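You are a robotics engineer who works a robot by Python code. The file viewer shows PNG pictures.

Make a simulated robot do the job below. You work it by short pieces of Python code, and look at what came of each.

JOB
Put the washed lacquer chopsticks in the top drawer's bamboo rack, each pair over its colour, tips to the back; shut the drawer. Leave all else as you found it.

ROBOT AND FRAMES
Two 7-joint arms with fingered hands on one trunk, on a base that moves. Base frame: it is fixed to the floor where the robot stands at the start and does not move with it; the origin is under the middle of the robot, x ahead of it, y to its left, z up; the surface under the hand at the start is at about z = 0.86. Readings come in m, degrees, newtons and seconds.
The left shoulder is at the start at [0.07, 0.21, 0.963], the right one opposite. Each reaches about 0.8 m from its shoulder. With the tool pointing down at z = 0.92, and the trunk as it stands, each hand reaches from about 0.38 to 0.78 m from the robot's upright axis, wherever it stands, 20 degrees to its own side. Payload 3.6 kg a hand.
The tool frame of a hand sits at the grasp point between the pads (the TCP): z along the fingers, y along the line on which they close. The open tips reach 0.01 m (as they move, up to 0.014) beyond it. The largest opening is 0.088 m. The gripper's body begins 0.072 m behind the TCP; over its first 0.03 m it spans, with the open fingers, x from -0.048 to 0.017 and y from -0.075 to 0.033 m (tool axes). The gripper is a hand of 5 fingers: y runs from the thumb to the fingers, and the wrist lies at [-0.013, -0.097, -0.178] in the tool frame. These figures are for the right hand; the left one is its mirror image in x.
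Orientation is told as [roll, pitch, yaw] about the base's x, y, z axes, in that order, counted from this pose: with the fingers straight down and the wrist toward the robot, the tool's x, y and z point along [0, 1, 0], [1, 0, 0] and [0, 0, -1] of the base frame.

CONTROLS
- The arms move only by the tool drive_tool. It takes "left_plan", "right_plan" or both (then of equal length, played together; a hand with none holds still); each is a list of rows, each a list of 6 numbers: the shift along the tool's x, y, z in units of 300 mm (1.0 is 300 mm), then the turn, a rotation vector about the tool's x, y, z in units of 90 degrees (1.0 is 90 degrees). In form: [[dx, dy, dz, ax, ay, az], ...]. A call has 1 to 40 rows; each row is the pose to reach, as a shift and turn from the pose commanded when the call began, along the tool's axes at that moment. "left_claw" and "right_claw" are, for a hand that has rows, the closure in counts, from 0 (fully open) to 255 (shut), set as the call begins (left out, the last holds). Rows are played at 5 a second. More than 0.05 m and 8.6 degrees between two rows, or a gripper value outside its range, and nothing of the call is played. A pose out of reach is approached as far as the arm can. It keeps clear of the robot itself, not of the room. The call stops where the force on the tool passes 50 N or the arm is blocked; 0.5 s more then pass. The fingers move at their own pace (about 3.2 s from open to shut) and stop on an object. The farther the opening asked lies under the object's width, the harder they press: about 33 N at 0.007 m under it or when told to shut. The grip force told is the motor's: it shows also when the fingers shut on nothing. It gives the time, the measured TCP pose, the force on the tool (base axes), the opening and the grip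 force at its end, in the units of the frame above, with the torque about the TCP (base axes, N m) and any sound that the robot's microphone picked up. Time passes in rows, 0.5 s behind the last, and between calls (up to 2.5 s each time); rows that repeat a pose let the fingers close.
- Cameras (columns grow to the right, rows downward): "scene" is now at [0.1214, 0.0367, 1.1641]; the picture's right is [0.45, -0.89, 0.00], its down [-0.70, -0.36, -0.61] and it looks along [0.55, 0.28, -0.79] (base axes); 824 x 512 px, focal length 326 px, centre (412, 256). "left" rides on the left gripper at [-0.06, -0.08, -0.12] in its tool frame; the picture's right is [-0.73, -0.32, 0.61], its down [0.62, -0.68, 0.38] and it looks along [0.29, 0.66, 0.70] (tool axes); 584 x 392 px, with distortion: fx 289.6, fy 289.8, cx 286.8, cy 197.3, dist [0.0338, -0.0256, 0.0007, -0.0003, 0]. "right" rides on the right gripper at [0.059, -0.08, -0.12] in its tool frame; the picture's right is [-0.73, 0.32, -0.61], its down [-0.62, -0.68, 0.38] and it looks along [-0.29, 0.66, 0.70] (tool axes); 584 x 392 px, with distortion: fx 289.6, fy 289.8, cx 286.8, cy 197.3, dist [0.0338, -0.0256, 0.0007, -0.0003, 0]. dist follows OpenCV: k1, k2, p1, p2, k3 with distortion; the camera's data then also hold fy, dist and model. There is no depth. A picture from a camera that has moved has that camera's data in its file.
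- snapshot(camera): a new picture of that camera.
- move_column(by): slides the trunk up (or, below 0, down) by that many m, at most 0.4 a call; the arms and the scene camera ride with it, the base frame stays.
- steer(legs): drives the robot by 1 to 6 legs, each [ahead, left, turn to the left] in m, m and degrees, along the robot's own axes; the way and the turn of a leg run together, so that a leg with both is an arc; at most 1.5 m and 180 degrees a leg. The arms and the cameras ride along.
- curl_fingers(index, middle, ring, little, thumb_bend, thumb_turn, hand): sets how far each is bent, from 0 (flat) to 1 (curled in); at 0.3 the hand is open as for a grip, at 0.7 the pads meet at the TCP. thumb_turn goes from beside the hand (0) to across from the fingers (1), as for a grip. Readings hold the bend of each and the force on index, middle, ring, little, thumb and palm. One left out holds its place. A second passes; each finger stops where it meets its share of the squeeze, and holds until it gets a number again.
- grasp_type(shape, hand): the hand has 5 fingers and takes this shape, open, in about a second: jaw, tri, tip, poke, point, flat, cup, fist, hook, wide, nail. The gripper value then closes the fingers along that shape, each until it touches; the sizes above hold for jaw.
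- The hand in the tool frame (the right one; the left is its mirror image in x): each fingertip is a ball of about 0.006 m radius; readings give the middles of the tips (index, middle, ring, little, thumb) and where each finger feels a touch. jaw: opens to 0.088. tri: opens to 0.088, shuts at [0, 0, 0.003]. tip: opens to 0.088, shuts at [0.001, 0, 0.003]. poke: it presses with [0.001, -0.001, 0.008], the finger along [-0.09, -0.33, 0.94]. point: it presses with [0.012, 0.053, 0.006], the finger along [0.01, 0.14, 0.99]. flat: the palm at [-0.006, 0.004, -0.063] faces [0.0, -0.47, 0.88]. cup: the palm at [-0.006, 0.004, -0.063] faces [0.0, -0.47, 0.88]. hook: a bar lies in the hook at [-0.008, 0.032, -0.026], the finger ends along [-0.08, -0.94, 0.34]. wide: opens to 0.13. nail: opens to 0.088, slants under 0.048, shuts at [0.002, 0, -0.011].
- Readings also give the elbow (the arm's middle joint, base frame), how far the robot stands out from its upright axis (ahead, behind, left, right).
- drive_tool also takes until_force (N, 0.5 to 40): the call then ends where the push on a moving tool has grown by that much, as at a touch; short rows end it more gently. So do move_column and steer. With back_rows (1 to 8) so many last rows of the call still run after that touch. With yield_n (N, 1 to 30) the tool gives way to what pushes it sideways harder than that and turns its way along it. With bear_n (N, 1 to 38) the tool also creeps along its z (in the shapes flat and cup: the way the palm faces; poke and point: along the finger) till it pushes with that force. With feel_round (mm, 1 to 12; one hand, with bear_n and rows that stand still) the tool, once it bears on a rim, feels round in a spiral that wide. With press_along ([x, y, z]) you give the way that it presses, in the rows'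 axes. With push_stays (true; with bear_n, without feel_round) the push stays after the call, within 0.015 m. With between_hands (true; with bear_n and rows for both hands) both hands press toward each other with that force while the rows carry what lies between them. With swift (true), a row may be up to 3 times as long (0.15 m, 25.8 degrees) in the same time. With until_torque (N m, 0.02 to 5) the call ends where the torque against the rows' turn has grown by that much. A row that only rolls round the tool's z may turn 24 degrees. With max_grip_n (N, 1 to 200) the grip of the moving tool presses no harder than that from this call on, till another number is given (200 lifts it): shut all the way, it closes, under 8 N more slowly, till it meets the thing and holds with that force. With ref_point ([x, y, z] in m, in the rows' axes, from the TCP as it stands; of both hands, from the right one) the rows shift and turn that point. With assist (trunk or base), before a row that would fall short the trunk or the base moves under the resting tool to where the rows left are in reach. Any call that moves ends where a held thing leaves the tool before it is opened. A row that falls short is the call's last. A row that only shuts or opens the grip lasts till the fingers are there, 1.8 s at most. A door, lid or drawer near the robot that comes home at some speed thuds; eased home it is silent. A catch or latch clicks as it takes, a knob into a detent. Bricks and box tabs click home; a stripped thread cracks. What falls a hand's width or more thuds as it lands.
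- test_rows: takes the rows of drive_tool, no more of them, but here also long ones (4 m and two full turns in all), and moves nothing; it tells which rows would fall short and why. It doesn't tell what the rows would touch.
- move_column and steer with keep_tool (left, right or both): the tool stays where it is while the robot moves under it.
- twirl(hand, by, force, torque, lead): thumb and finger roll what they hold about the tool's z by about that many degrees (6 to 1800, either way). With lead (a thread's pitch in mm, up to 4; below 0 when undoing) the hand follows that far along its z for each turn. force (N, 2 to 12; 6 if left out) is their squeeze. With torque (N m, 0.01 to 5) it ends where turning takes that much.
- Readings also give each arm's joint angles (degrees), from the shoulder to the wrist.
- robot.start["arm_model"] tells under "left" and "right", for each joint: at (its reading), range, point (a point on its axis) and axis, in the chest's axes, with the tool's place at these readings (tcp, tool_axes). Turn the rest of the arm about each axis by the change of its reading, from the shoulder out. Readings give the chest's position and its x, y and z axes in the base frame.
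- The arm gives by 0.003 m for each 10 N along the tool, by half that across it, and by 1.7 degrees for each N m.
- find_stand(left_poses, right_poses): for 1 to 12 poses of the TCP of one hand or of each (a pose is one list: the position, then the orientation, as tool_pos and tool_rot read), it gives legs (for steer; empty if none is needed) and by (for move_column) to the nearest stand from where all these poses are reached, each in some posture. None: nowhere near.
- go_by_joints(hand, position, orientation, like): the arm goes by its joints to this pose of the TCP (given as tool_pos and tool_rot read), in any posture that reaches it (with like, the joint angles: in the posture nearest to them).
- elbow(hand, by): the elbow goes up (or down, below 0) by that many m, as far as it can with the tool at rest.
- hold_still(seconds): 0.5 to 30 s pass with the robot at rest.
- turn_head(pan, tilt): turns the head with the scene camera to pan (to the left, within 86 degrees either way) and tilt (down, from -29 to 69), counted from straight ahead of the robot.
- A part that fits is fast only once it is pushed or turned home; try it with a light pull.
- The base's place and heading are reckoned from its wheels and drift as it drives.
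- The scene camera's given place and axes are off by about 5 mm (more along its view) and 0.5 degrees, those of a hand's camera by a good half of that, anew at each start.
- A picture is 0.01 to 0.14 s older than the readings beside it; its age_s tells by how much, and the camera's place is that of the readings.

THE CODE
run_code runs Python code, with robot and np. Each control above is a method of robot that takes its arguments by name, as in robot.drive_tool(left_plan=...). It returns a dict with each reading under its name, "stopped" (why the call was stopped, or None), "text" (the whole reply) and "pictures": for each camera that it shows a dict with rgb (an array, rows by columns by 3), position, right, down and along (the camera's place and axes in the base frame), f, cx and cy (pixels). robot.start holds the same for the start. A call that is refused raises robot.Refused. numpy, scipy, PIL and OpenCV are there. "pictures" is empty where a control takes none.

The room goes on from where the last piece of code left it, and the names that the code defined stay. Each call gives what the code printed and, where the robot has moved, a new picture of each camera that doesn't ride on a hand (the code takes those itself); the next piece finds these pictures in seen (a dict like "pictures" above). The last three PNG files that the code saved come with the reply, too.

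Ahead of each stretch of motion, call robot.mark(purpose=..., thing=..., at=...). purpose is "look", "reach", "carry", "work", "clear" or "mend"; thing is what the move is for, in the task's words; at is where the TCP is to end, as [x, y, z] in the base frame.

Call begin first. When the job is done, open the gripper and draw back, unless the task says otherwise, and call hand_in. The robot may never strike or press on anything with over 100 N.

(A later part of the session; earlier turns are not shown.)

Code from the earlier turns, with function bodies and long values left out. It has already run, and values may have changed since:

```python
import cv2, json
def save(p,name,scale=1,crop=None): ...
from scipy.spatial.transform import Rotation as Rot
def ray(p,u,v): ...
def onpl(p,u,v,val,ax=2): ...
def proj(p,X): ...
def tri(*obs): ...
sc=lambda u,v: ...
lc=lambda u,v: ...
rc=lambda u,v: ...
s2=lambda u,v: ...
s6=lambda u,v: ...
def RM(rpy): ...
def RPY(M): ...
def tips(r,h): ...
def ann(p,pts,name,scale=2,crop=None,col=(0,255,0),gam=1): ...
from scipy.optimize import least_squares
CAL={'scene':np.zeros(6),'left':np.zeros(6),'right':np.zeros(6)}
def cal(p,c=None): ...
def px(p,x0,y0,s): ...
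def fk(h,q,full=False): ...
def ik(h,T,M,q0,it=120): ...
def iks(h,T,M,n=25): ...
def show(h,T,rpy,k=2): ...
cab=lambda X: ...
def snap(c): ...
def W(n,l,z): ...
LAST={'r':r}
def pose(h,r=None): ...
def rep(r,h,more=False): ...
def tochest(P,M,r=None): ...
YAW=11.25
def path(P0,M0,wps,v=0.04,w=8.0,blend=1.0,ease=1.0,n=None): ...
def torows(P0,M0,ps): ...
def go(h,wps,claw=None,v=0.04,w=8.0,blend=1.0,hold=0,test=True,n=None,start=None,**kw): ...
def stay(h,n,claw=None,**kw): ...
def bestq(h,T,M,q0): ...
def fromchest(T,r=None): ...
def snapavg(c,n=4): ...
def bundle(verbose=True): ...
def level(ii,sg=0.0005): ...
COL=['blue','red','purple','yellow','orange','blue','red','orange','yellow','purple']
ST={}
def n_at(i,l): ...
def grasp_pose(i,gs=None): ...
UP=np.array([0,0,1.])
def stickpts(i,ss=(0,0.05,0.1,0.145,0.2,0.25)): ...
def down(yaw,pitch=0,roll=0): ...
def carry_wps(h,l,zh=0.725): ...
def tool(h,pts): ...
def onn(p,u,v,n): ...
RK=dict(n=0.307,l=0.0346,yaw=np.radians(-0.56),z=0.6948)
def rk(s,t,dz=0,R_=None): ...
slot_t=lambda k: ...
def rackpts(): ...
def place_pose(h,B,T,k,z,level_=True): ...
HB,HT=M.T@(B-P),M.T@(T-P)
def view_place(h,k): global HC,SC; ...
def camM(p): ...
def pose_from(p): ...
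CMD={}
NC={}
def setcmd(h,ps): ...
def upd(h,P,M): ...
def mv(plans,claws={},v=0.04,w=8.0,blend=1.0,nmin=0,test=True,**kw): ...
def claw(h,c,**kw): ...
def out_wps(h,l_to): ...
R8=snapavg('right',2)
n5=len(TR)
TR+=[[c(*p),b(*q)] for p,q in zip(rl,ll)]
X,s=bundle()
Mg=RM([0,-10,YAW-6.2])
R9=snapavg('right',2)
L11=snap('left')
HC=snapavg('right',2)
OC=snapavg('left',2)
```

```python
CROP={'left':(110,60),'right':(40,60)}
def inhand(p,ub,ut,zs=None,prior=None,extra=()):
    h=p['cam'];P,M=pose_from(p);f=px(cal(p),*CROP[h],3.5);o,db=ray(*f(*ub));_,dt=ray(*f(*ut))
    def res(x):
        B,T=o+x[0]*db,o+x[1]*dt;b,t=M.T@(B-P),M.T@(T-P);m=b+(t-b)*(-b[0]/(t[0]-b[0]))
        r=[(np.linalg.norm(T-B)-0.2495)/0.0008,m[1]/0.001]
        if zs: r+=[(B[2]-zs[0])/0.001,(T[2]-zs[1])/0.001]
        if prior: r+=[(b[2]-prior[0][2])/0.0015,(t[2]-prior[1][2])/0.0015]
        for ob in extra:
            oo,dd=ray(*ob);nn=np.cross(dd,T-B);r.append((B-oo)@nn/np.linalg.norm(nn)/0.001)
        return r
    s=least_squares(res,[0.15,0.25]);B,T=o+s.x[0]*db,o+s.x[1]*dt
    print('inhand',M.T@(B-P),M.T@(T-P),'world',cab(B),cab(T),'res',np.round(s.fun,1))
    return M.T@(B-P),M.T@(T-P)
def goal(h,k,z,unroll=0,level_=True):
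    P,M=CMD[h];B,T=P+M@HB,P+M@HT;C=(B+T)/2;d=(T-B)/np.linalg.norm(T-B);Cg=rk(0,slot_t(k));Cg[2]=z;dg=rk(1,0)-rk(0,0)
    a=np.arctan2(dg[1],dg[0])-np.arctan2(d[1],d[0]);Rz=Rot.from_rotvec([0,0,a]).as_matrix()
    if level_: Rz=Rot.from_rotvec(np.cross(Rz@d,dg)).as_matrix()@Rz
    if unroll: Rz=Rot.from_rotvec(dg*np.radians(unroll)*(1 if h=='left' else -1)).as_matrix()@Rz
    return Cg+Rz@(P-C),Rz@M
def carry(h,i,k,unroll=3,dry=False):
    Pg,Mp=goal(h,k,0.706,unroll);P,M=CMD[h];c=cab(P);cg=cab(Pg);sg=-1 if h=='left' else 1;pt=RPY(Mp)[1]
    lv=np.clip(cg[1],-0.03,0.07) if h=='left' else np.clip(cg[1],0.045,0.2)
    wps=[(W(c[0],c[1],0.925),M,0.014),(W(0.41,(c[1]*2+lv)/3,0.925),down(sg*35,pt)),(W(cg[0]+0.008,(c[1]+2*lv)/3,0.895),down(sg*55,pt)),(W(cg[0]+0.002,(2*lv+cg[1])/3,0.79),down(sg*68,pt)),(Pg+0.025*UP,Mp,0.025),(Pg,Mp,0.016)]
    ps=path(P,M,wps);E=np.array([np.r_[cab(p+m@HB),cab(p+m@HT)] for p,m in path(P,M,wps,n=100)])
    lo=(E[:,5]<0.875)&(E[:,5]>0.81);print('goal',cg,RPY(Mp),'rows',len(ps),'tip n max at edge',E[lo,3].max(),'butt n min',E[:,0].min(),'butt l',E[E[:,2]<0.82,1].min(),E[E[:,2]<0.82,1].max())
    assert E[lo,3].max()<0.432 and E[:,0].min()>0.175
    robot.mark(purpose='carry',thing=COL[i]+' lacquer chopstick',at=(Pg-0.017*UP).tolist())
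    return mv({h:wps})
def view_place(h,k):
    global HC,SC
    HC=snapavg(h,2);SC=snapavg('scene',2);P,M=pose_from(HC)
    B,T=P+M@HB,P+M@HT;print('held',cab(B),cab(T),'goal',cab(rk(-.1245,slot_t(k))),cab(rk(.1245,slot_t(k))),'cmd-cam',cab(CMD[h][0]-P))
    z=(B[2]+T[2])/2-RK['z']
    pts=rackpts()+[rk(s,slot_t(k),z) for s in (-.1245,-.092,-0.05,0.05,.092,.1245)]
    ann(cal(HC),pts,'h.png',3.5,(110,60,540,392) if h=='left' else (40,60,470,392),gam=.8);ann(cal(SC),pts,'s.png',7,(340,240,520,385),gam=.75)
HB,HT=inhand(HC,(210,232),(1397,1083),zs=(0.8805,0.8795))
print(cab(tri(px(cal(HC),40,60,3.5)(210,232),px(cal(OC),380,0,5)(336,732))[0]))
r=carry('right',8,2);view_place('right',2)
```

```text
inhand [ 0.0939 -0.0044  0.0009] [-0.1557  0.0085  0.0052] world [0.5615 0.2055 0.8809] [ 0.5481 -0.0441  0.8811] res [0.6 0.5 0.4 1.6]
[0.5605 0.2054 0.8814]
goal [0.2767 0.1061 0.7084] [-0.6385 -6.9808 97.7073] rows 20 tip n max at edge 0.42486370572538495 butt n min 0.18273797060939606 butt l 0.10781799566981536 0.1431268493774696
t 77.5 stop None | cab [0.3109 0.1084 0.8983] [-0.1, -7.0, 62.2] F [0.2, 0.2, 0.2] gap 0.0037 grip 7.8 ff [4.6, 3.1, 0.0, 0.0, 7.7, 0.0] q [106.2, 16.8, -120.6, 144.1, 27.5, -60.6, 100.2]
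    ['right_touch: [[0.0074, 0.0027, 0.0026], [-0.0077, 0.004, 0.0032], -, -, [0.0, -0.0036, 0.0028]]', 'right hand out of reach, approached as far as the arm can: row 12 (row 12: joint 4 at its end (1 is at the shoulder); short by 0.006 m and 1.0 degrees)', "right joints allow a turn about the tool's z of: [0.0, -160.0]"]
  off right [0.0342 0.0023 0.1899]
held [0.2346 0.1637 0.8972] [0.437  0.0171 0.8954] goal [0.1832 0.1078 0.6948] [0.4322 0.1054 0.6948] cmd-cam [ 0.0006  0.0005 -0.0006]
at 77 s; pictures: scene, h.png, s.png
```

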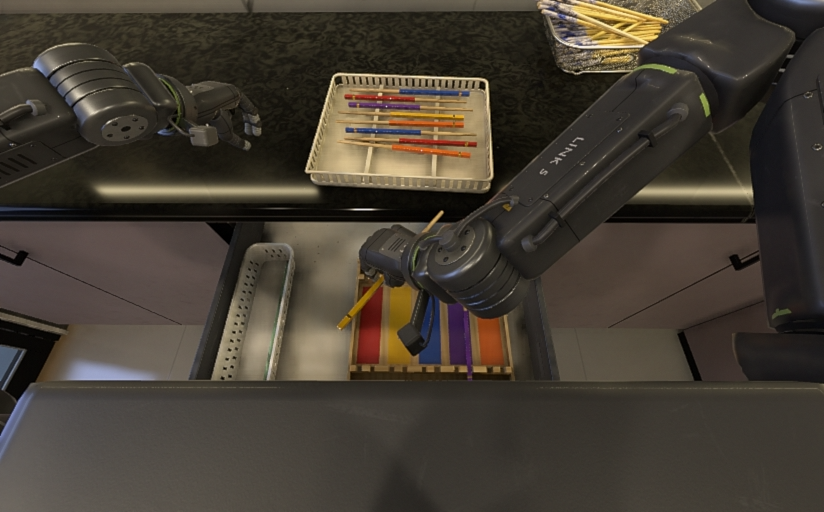

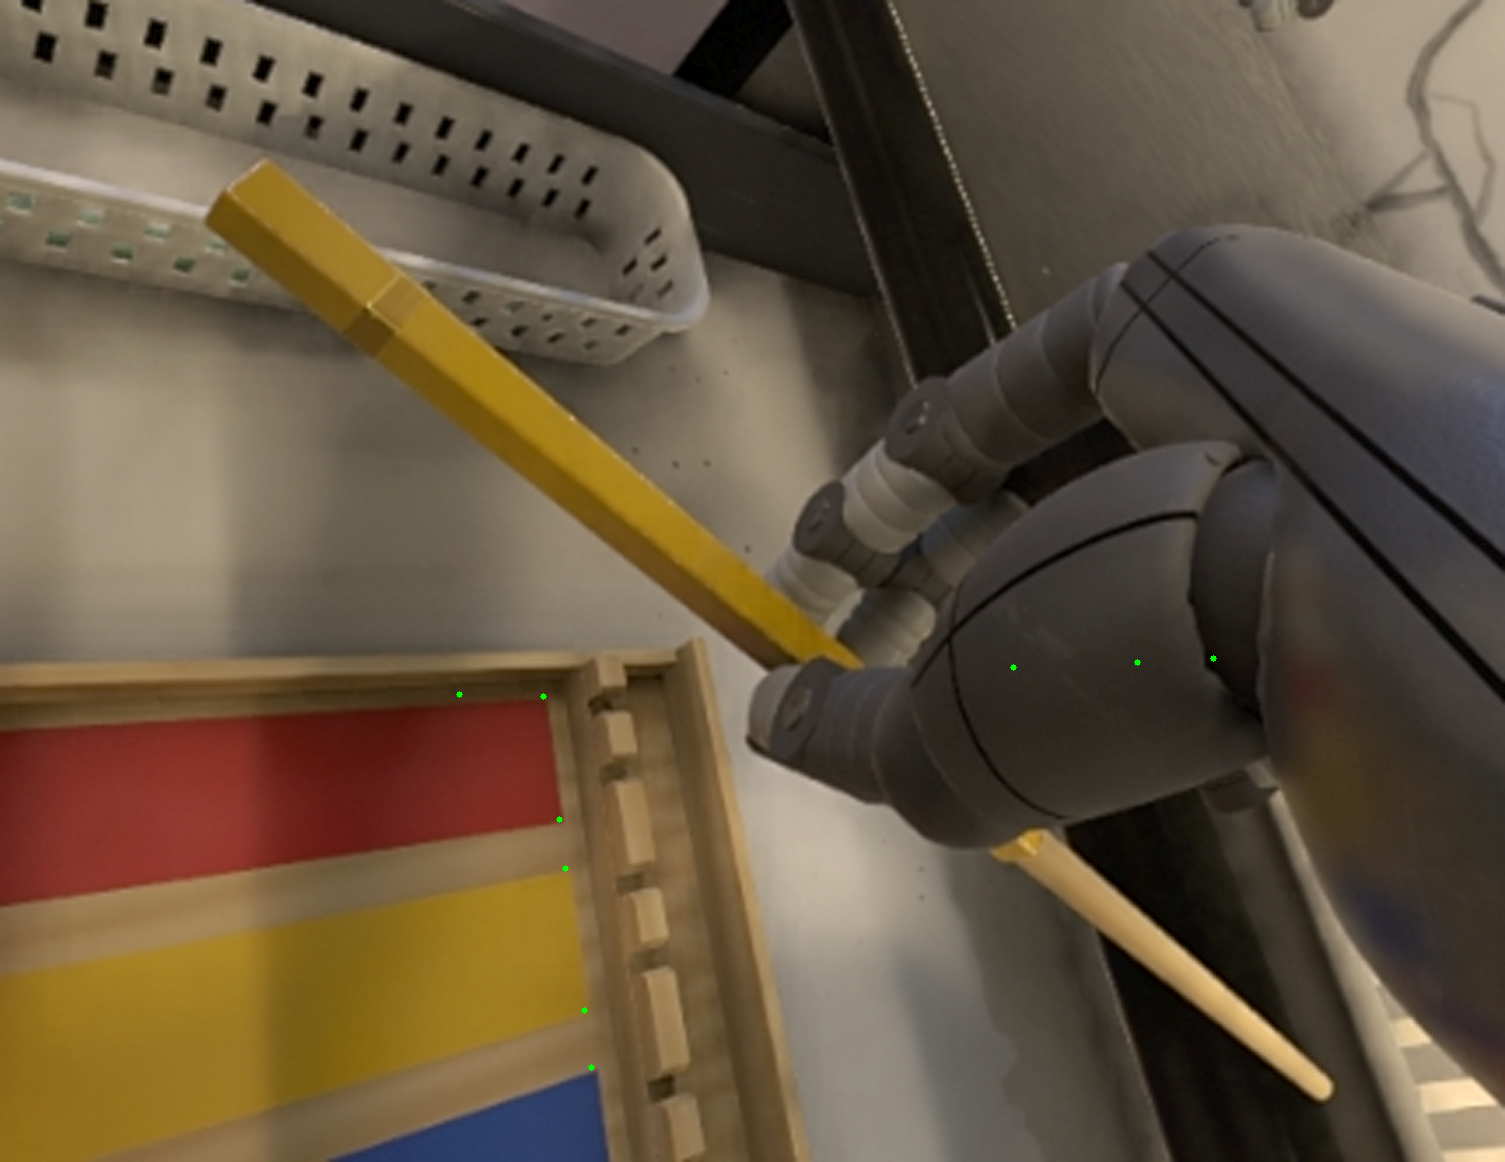

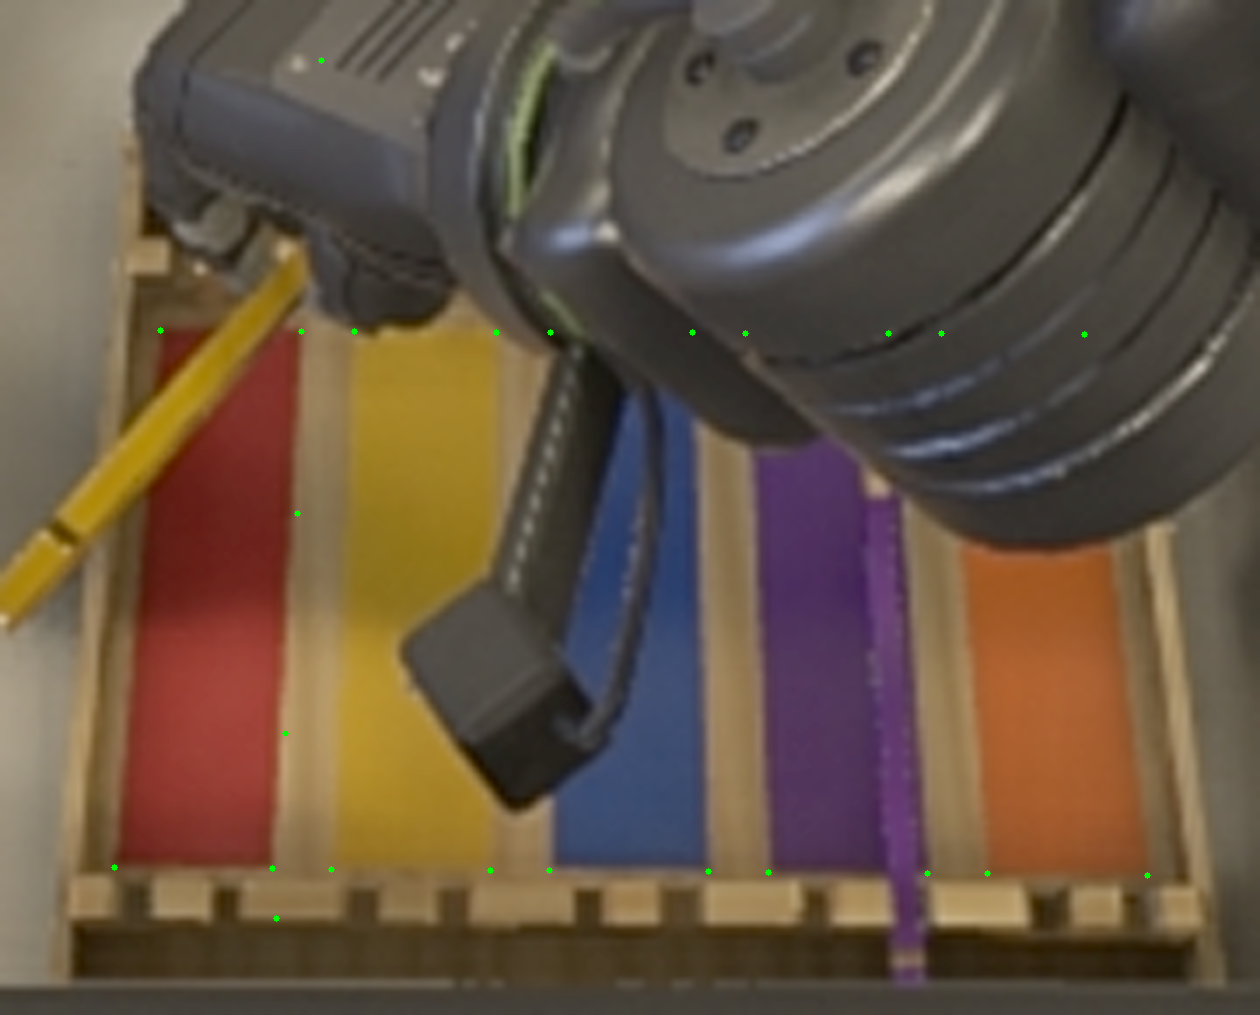

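```python
def wdist(h,p,m):
    sg=1 if h=='left' else -1
    return np.linalg.norm(p+m@np.array([0.013*sg,-0.097,-0.178])-fromchest([0.068,0.21*sg,0]))
DMIN=wdist('right',*CMD['right']);print(DMIN)
HB,HT=inhand(HC,(236,190),(1325,1091),prior=(HB,HT))
a=(cal(SC),338.3,328.2);print(cab(tri(px(cal(HC),40,60,3.5)(236,190),a)[0]),cab(tri(px(cal(HC),40,60,3.5)(1325,1091),(cal(SC),442,211))[0]))
Pg,Mp=goal('right',2,0.706,2);cg=cab(Pg);print(cg,RPY(Mp))
wps=[(W(0.288,0.14,0.87),down(58,-3)),(W(0.28,0.13,0.79),down(70,-4)),(Pg+0.025*UP,Mp,0.025),(Pg,Mp,0.016)]
ps=path(*CMD['right'],wps)
for p,m in ps: print(round(wdist('right',p,m)-DMIN,3),cab(p+m@HB),cab(p+m@HT))
assert min(wdist('right',p,m) for p,m in ps)>DMIN
r=mv({'right':wps});view_place('right',2)
```

```text
0.2421989132844523
inhand [0.0958 0.002  0.0003] [-0.1506  0.0045  0.0174] world [0.2371 0.1698 0.8985] [0.4316 0.0183 0.8828] res [-3.   3.  -0.4  8.1]
[0.2343 0.1616 0.9075] [0.4359 0.0171 0.8804]
[0.2797 0.1033 0.7126] [ -3.9185  -5.0538 100.1083]
0.004 [0.2324 0.1744 0.893 ] [0.4298 0.0267 0.8768]
0.017 [0.2182 0.1828 0.8766] [0.4245 0.0478 0.8601]
0.033 [0.2036 0.1835 0.8473] [0.4214 0.0681 0.8304]
0.048 [0.1951 0.1721 0.8127] [0.4231 0.0783 0.796 ]
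0.062 [0.1893 0.1553 0.7825] [0.4263 0.0868 0.7688]
0.075 [0.1859 0.1343 0.7582] [0.4297 0.0951 0.7503]
0.088 [0.1845 0.1163 0.7369] [0.4311 0.1021 0.7344]
0.1 [0.1842 0.1082 0.7195] [0.4312 0.1052 0.7193]
0.107 [0.1842 0.1078 0.7093] [0.4312 0.1054 0.7093]
0.109 [0.1842 0.1078 0.706 ] [0.4312 0.1054 0.706 ]
t 79.8 stop None | cab [0.282  0.1045 0.7111] [-3.9, -4.9, 100.3] F [-0.6, 0.5, -0.5] gap 0.0039 grip 7.8 ff [4.6, 2.9, 0.1, 0.0, 7.4, 0.0] q [80.7, 16.1, -136.8, 119.2, -1.5, -28.7, 71.4]
    ['right_touch: [[0.0074, 0.0034, 0.0035], [-0.0079, 0.0045, 0.0034], -, -, [0.0009, -0.0038, 0.0029]]', "right joints allow a turn about the tool's z of: [60.0, -190.0]"]
held [0.1872 0.109  0.7049] [0.4342 0.1081 0.7051] goal [0.1832 0.1078 0.6948] [0.4322 0.1054 0.6948] cmd-cam [-0.0018 -0.0012  0.0002]
at 80 s; pictures: scene, h.png, s.png
```

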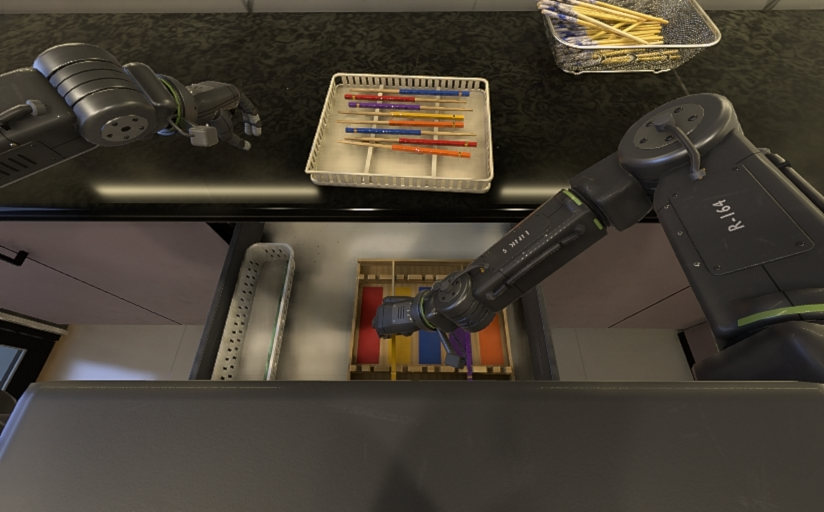

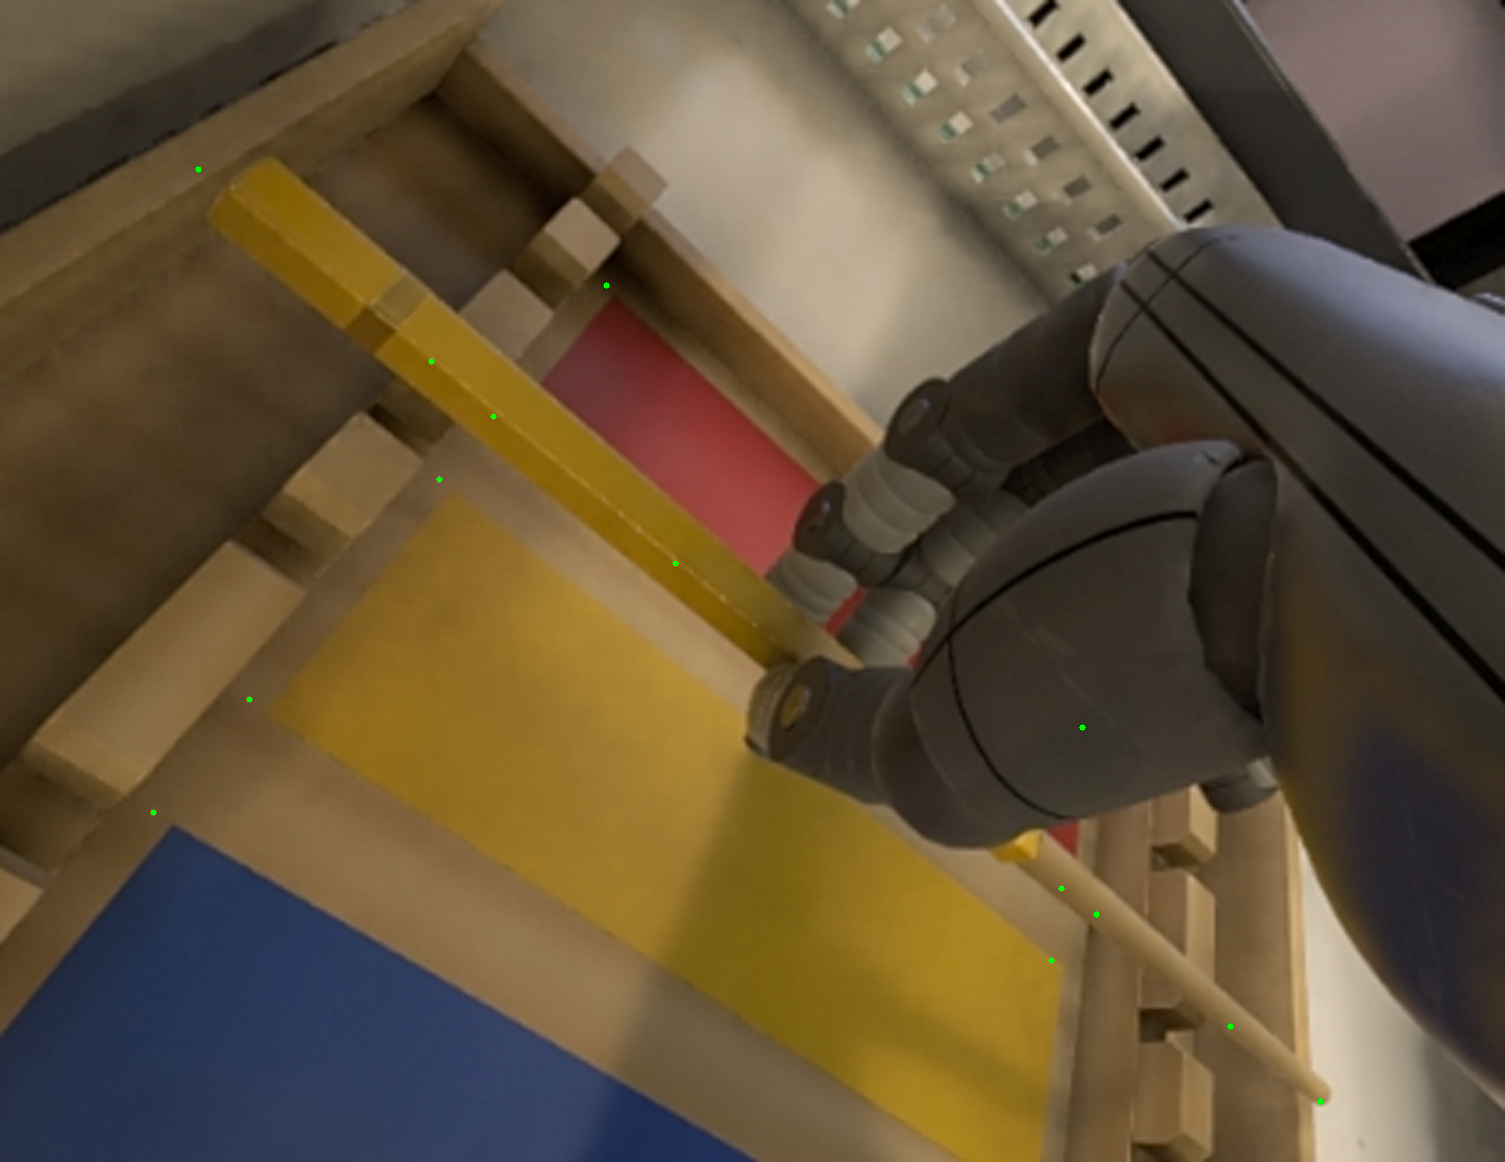

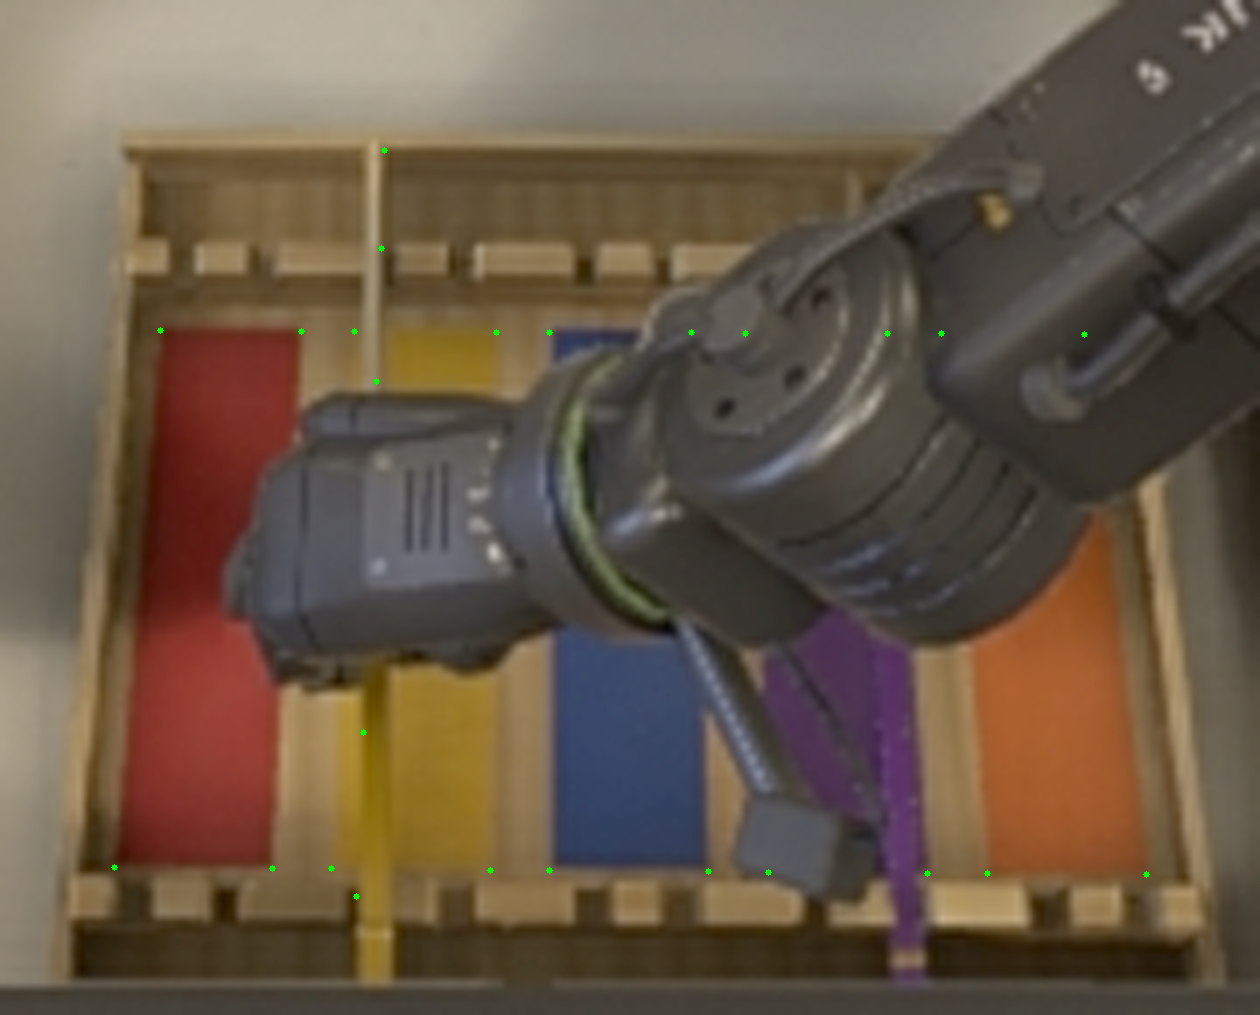

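```python
from scipy.ndimage import map_coordinates
FH=[(0,.45),(46,.62),(220,.3),(280,.25),(22,.6)]
def register(p,name=None):
    img=p['rgb'].astype(float);c0=CAL[p['cam']].copy();d=np.zeros(6);H,Wd=img.shape[:2]
    E=[]
    for j in range(5):
        t0=(2-j)*0.06
        for e in (-1,1):
            for s in np.linspace(-.075,.075,31): E.append((j,rk(s,t0+e*.0218,-.0242),rk(s,t0+e*.0228,-.0242),rk(s+.001,t0+e*.0218,-.0242)))
            for t in np.linspace(-.018,.018,13): E.append((j,rk(e*.0795,t0+t,-.0242),rk(e*.0805,t0+t,-.0242),rk(e*.0795,t0+t+.001,-.0242)))
    J=np.array([e[0] for e in E]);A,O,Tn=[np.array([e[k] for e in E]) for k in (1,2,3)]
    for rad in ((3,3) if p['cam']=='scene' else (10,5,4)):
        q=cal(p,c0+d);a,o,t=proj(q,A),proj(q,O),proj(q,Tn);t=t-a;t/=np.linalg.norm(t,axis=1)[:,None];n=np.stack([-t[:,1],t[:,0]],1);n*=np.sign(((o-a)*n).sum(1))[:,None]
        dirs=A-q['position'];front=(dirs@q['along'])/np.linalg.norm(dirs,axis=1)>0.62
        ks=np.linspace(-rad,rad,41);I=[];Y=[]
        for i in np.where(front&(a[:,0]>rad)&(a[:,0]<Wd-rad-1)&(a[:,1]>rad)&(a[:,1]<H-rad-1))[0]:
            xy=a[i]+ks[:,None]*n[i];pr=np.stack([map_coordinates(img[...,k],[xy[:,1],xy[:,0]],order=1) for k in range(3)],1)
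            ci,co=pr[:6].mean(0),pr[-6:].mean(0);hs=cv2.cvtColor(np.float32([[ci,co]])/255,cv2.COLOR_RGB2HSV)[0]
            if abs((hs[0,0]-FH[J[i]][0]+180)%360-180)>(22 if J[i] in(0,2,3) else 8) or hs[0,1]<FH[J[i]][1]: continue
            if not(24<hs[1,0]<50 and .25<hs[1,1]<.62) or np.linalg.norm(ci/ci.sum()-co/co.sum())<0.09: continue
            f=np.clip((pr-co)@(ci-co)/((ci-co)@(ci-co)),0,1);k=-rad+2*rad*f.mean()
            if np.abs(f-(ks<k))[np.abs(ks-k)>1.8].max(initial=0)>0.25: continue
            I.append(i);Y.append(a[i]+k*n[i])
        I=np.array(I);Y=np.array(Y)
        s=least_squares(lambda x:np.r_[((proj(cal(p,c0+x),A[I])-Y)*n[I]).sum(1)/0.5,x/np.r_[[.002]*3,[np.radians(.25)]*3]],d,loss='soft_l1',x_scale=0.001);d=s.x
    print('reg',p['cam'],len(I),'rms px',round(0.5*np.sqrt(np.mean(s.fun[:-6]**2)),2),d[:3],np.degrees(d[3:]))
    return cal(p,c0+d)
def solve_stick(h,ub,ut,sp,stip=None):
    """stick ends in the rack's frame from the hand picture (3.5x crop) and scene points on it (7x crop)"""
    qh,qs=register(HC),register(SC);f=px(qh,*CROP[h],3.5);g=px(qs,340,240,7);o,db=ray(*f(*ub));_,dt=ray(*f(*ut))
    P,M=pose_from(HC);q0=cal(HC);D=camM(qh)@camM(q0).T;P=qh['position']+D@(P-q0['position']);M=D@M
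    def res(x):
        B,T=o+x[0]*db,o+x[1]*dt;b,t=M.T@(B-P),M.T@(T-P);m=b+(t-b)*(-b[0]/(t[0]-b[0]))
        r=[(np.linalg.norm(T-B)-0.2495)/0.001,m[1]/0.0015]
        for uv in sp:
            oo,dd=ray(*g(*uv));nn=np.cross(dd,T-B);r.append((B-oo)@nn/np.linalg.norm(nn)/0.0006)
        return r
    s=least_squares(res,[0.15,0.25]);B,T=o+s.x[0]*db,o+s.x[1]*dt
    print('stick',cab(B),cab(T),'inhand',M.T@(B-P),M.T@(T-P),'res',np.round(s.fun,1),'tool-cmd',cab(P-CMD[h][0]))
    return B,T
B,T=solve_stick('right',(241,187),(1326,1094),[(374,160),(373,350),(375,700),(375,965)])
print(cab(rk(-.1245,slot_t(2))),cab(rk(.1245,slot_t(2))))
```

```text
reg right 86 rms px 0.48 [-0.0004  0.0002 -0.0005] [ 0.4504 -0.3157  0.444 ]
reg scene 175 rms px 0.38 [-0.0012 -0.0013  0.0022] [-0.1199 -0.0363 -0.4162]
stick [0.1883 0.1012 0.716 ] [0.4376 0.1103 0.7004] inhand [ 0.0921 -0.0046 -0.0106] [-0.1557  0.006   0.0205] res [ 0.5 -0.5  0.3  0.8 -0.2 -0.2] tool-cmd [ 0.0001  0.0013 -0.0006]
[0.1832 0.1078 0.6948] [0.4322 0.1054 0.6948]
at 80 s; pictures: none, as the robot has not moved
```

```python
def sethold(h,B,T):
    global HB,HT
    P,M=CMD[h];HB,HT=M.T@(B-P),M.T@(T-P)
sethold('right',B,T);Pg,Mp=goal('right',2,0.702);print(cab(Pg),RPY(Mp))
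r=mv({'right':[(Pg,Mp)]},v=0.006,w=2,blend=0.5);view_place('right',2)
```

```text
[0.2754 0.1062 0.7036] [-7.5027 -5.1623 97.8853]
t 81.0 stop None | cab [0.2769 0.1074 0.7039] [-7.5, -5.2, 97.9] F [-0.2, -0.1, -1.2] gap 0.0039 grip 8.2 ff [4.6, 2.9, 0.0, 0.0, 7.4, 0.0] q [75.2, 17.6, -134.5, 120.2, -3.3, -36.5, 67.7]
    ['right_touch: [[0.0074, 0.0026, 0.0036], [-0.0077, 0.0048, 0.0026], -, -, [0.0018, -0.0045, 0.003]]', "right joints allow a turn about the tool's z of: [100.0, -180.0]"]
held [0.1846 0.1076 0.7025] [0.4346 0.1057 0.7027] goal [0.1832 0.1078 0.6948] [0.4322 0.1054 0.6948] cmd-cam [-0.0014  0.0004 -0.0005]
at 81 s; pictures: scene, h.png, s.png
```

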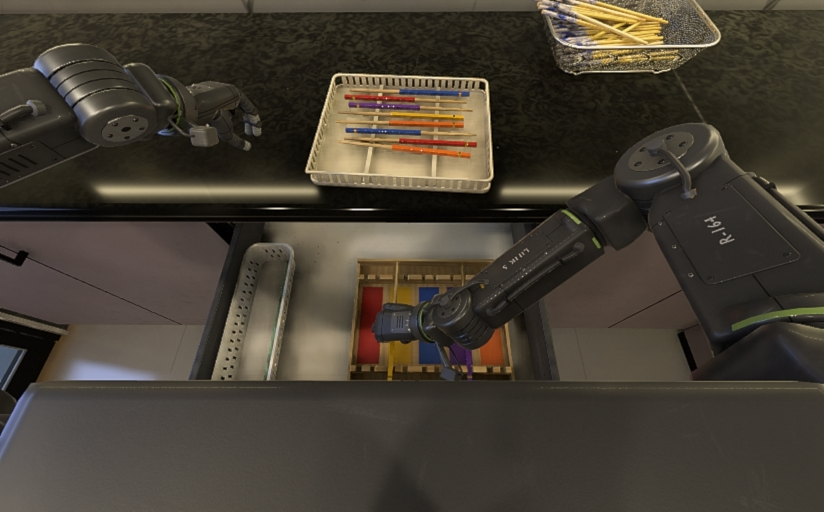

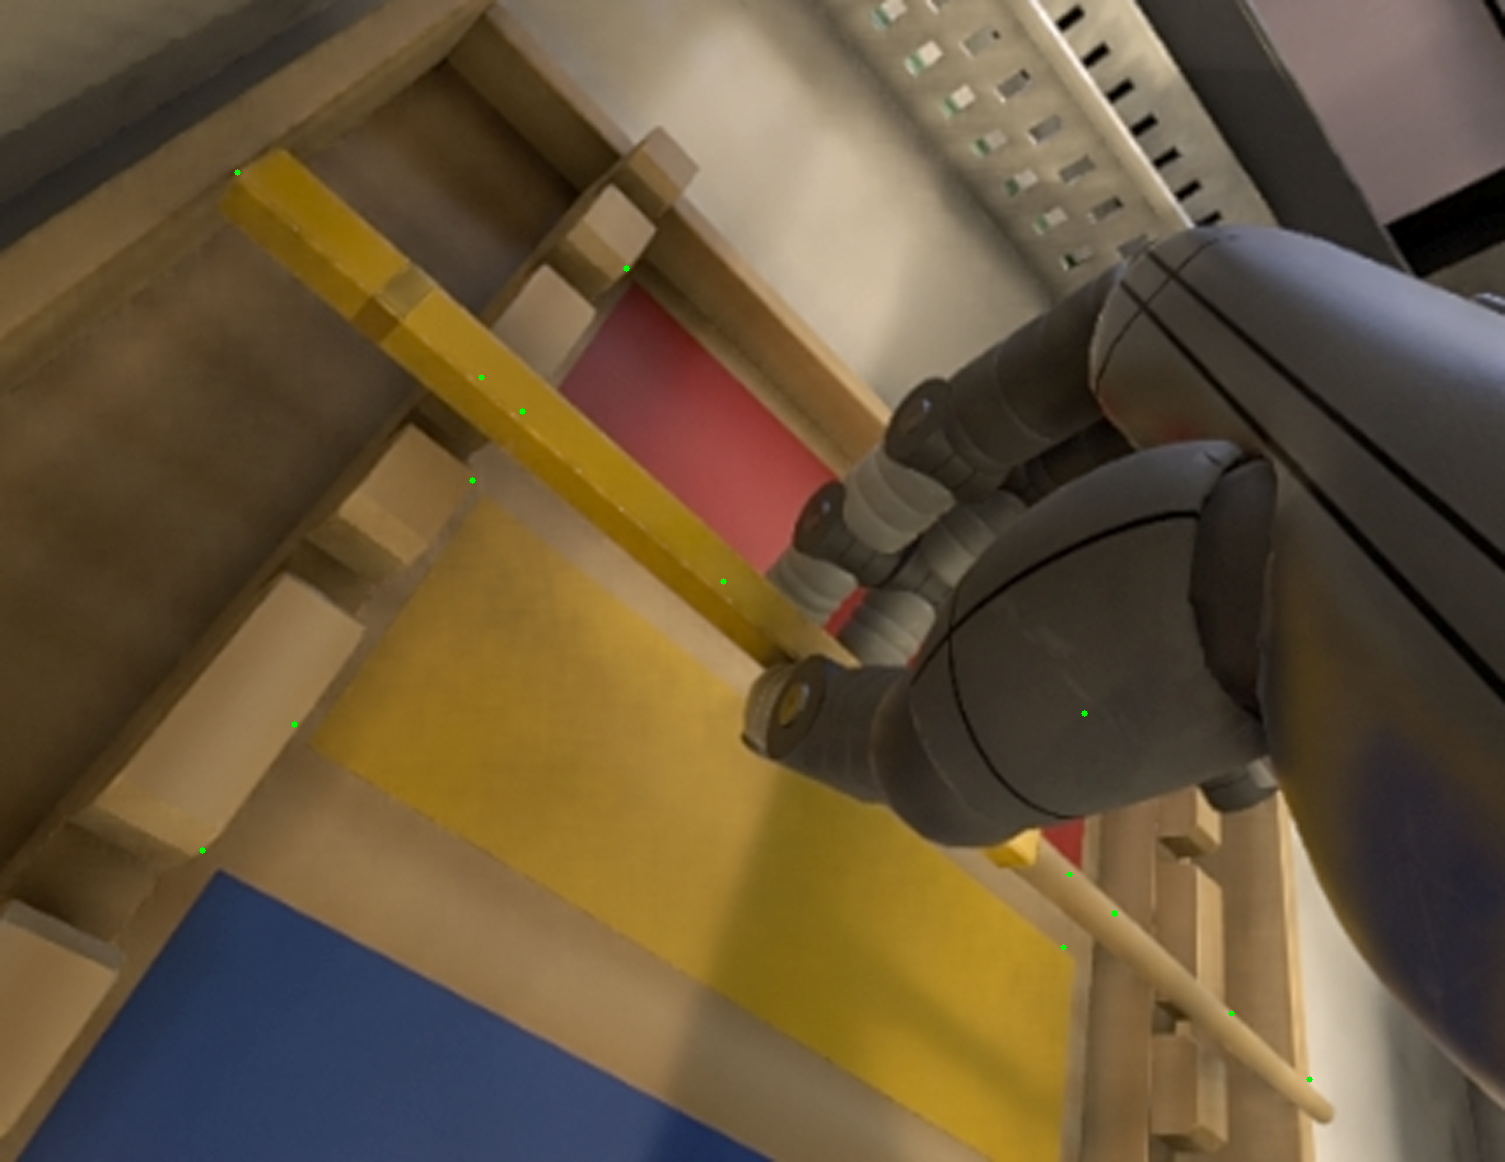

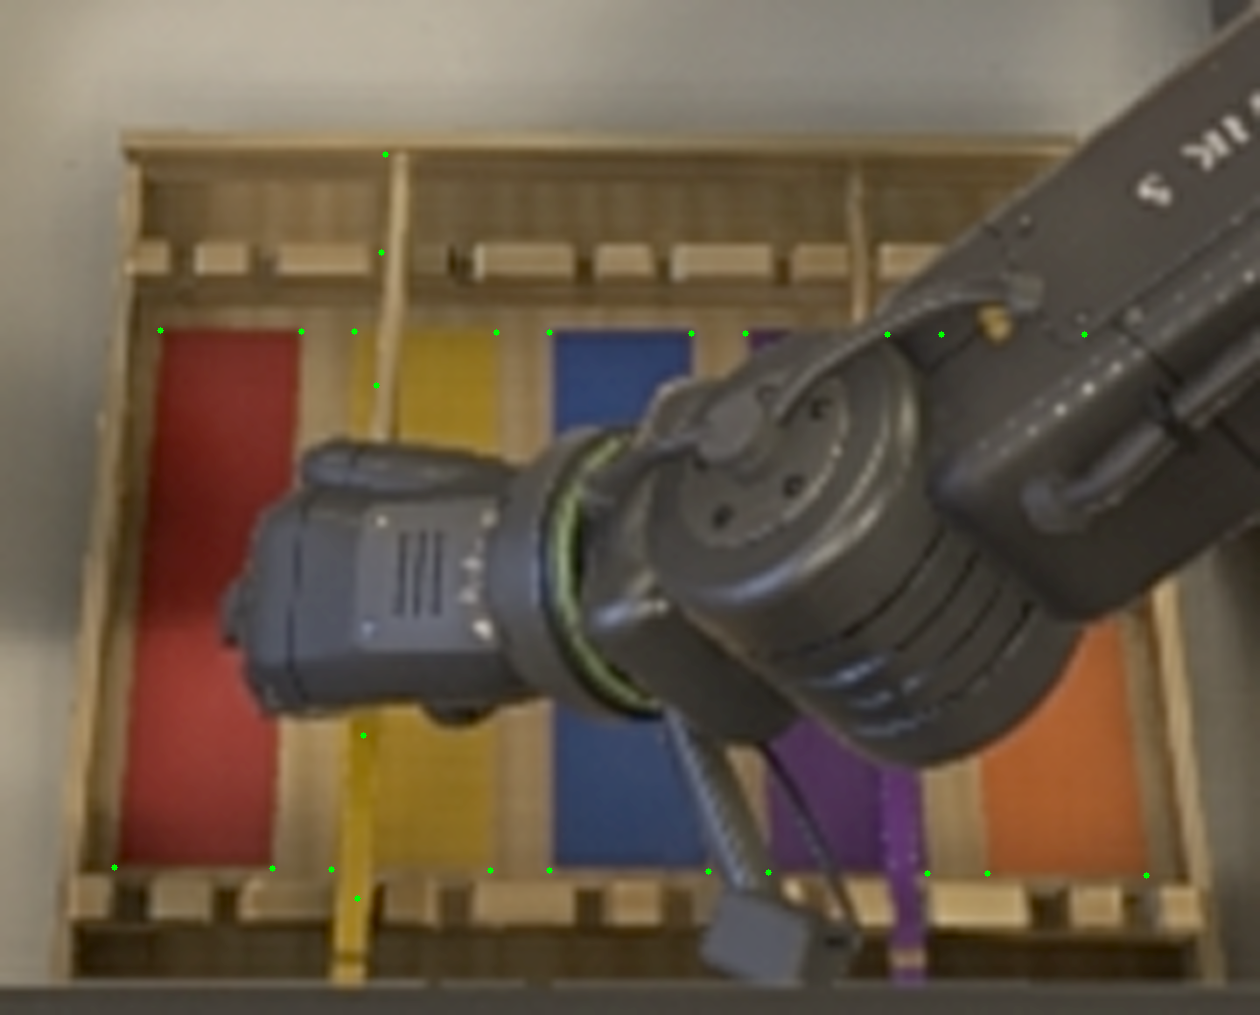

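```python
B,T=solve_stick('right',(253,178),(1330,1117),[(402,170),(389,350),(359,760),(348,970)])
def lower(h,k,B,T):
    sethold(h,B,T);z=(B[2]+T[2])/2
    P1,M1=goal(h,k,min(z,0.7005));P2,M2=goal(h,k,0.6890)
    r=mv({h:[(P1,M1),(P2,M2)]},v=0.005,w=1.5,blend=0.4,until_force=3,test=False);view_place(h,k);return r
r=lower('right',2,B,T)
```

```text
reg right 86 rms px 0.6 [0.0008 0.001  0.0009] [ 0.6701 -0.5157  0.4717]
reg scene 170 rms px 0.38 [-0.0011 -0.0033  0.0034] [-0.3147 -0.0028 -0.2119]
stick [0.1837 0.1106 0.7014] [0.4329 0.1009 0.7026] inhand [ 0.0927 -0.0017 -0.0091] [-0.1551  0.0014  0.0191] res [-0.  -0.3 -0.3 -0.   0.8 -0.7] tool-cmd [ 0.0009  0.0007 -0.0004]
t 82.5 stop None | cab [0.2736 0.1071 0.6894] [-7.4, -5.2, 99.5] F [0.2, -0.5, 0.6] gap 0.0027 grip 7.5 ff [4.4, 3.0, 0.1, 0.0, 7.3, 0.0] q [71.7, 18.8, -132.9, 117.5, -2.6, -34.0, 62.7]
    ['right_touch: [[0.0072, 0.0024, 0.004], [-0.0086, 0.0045, 0.0029], -, -, [-0.0001, -0.004, 0.0033]]', "right joints allow a turn about the tool's z of: [60.0, -40.0]"]
held [0.1821 0.1086 0.6884] [0.4315 0.1061 0.6893] goal [0.1832 0.1078 0.6948] [0.4322 0.1054 0.6948] cmd-cam [ 0.0005 -0.0007 -0.0001]
at 82 s; pictures: scene, h.png, s.png
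```

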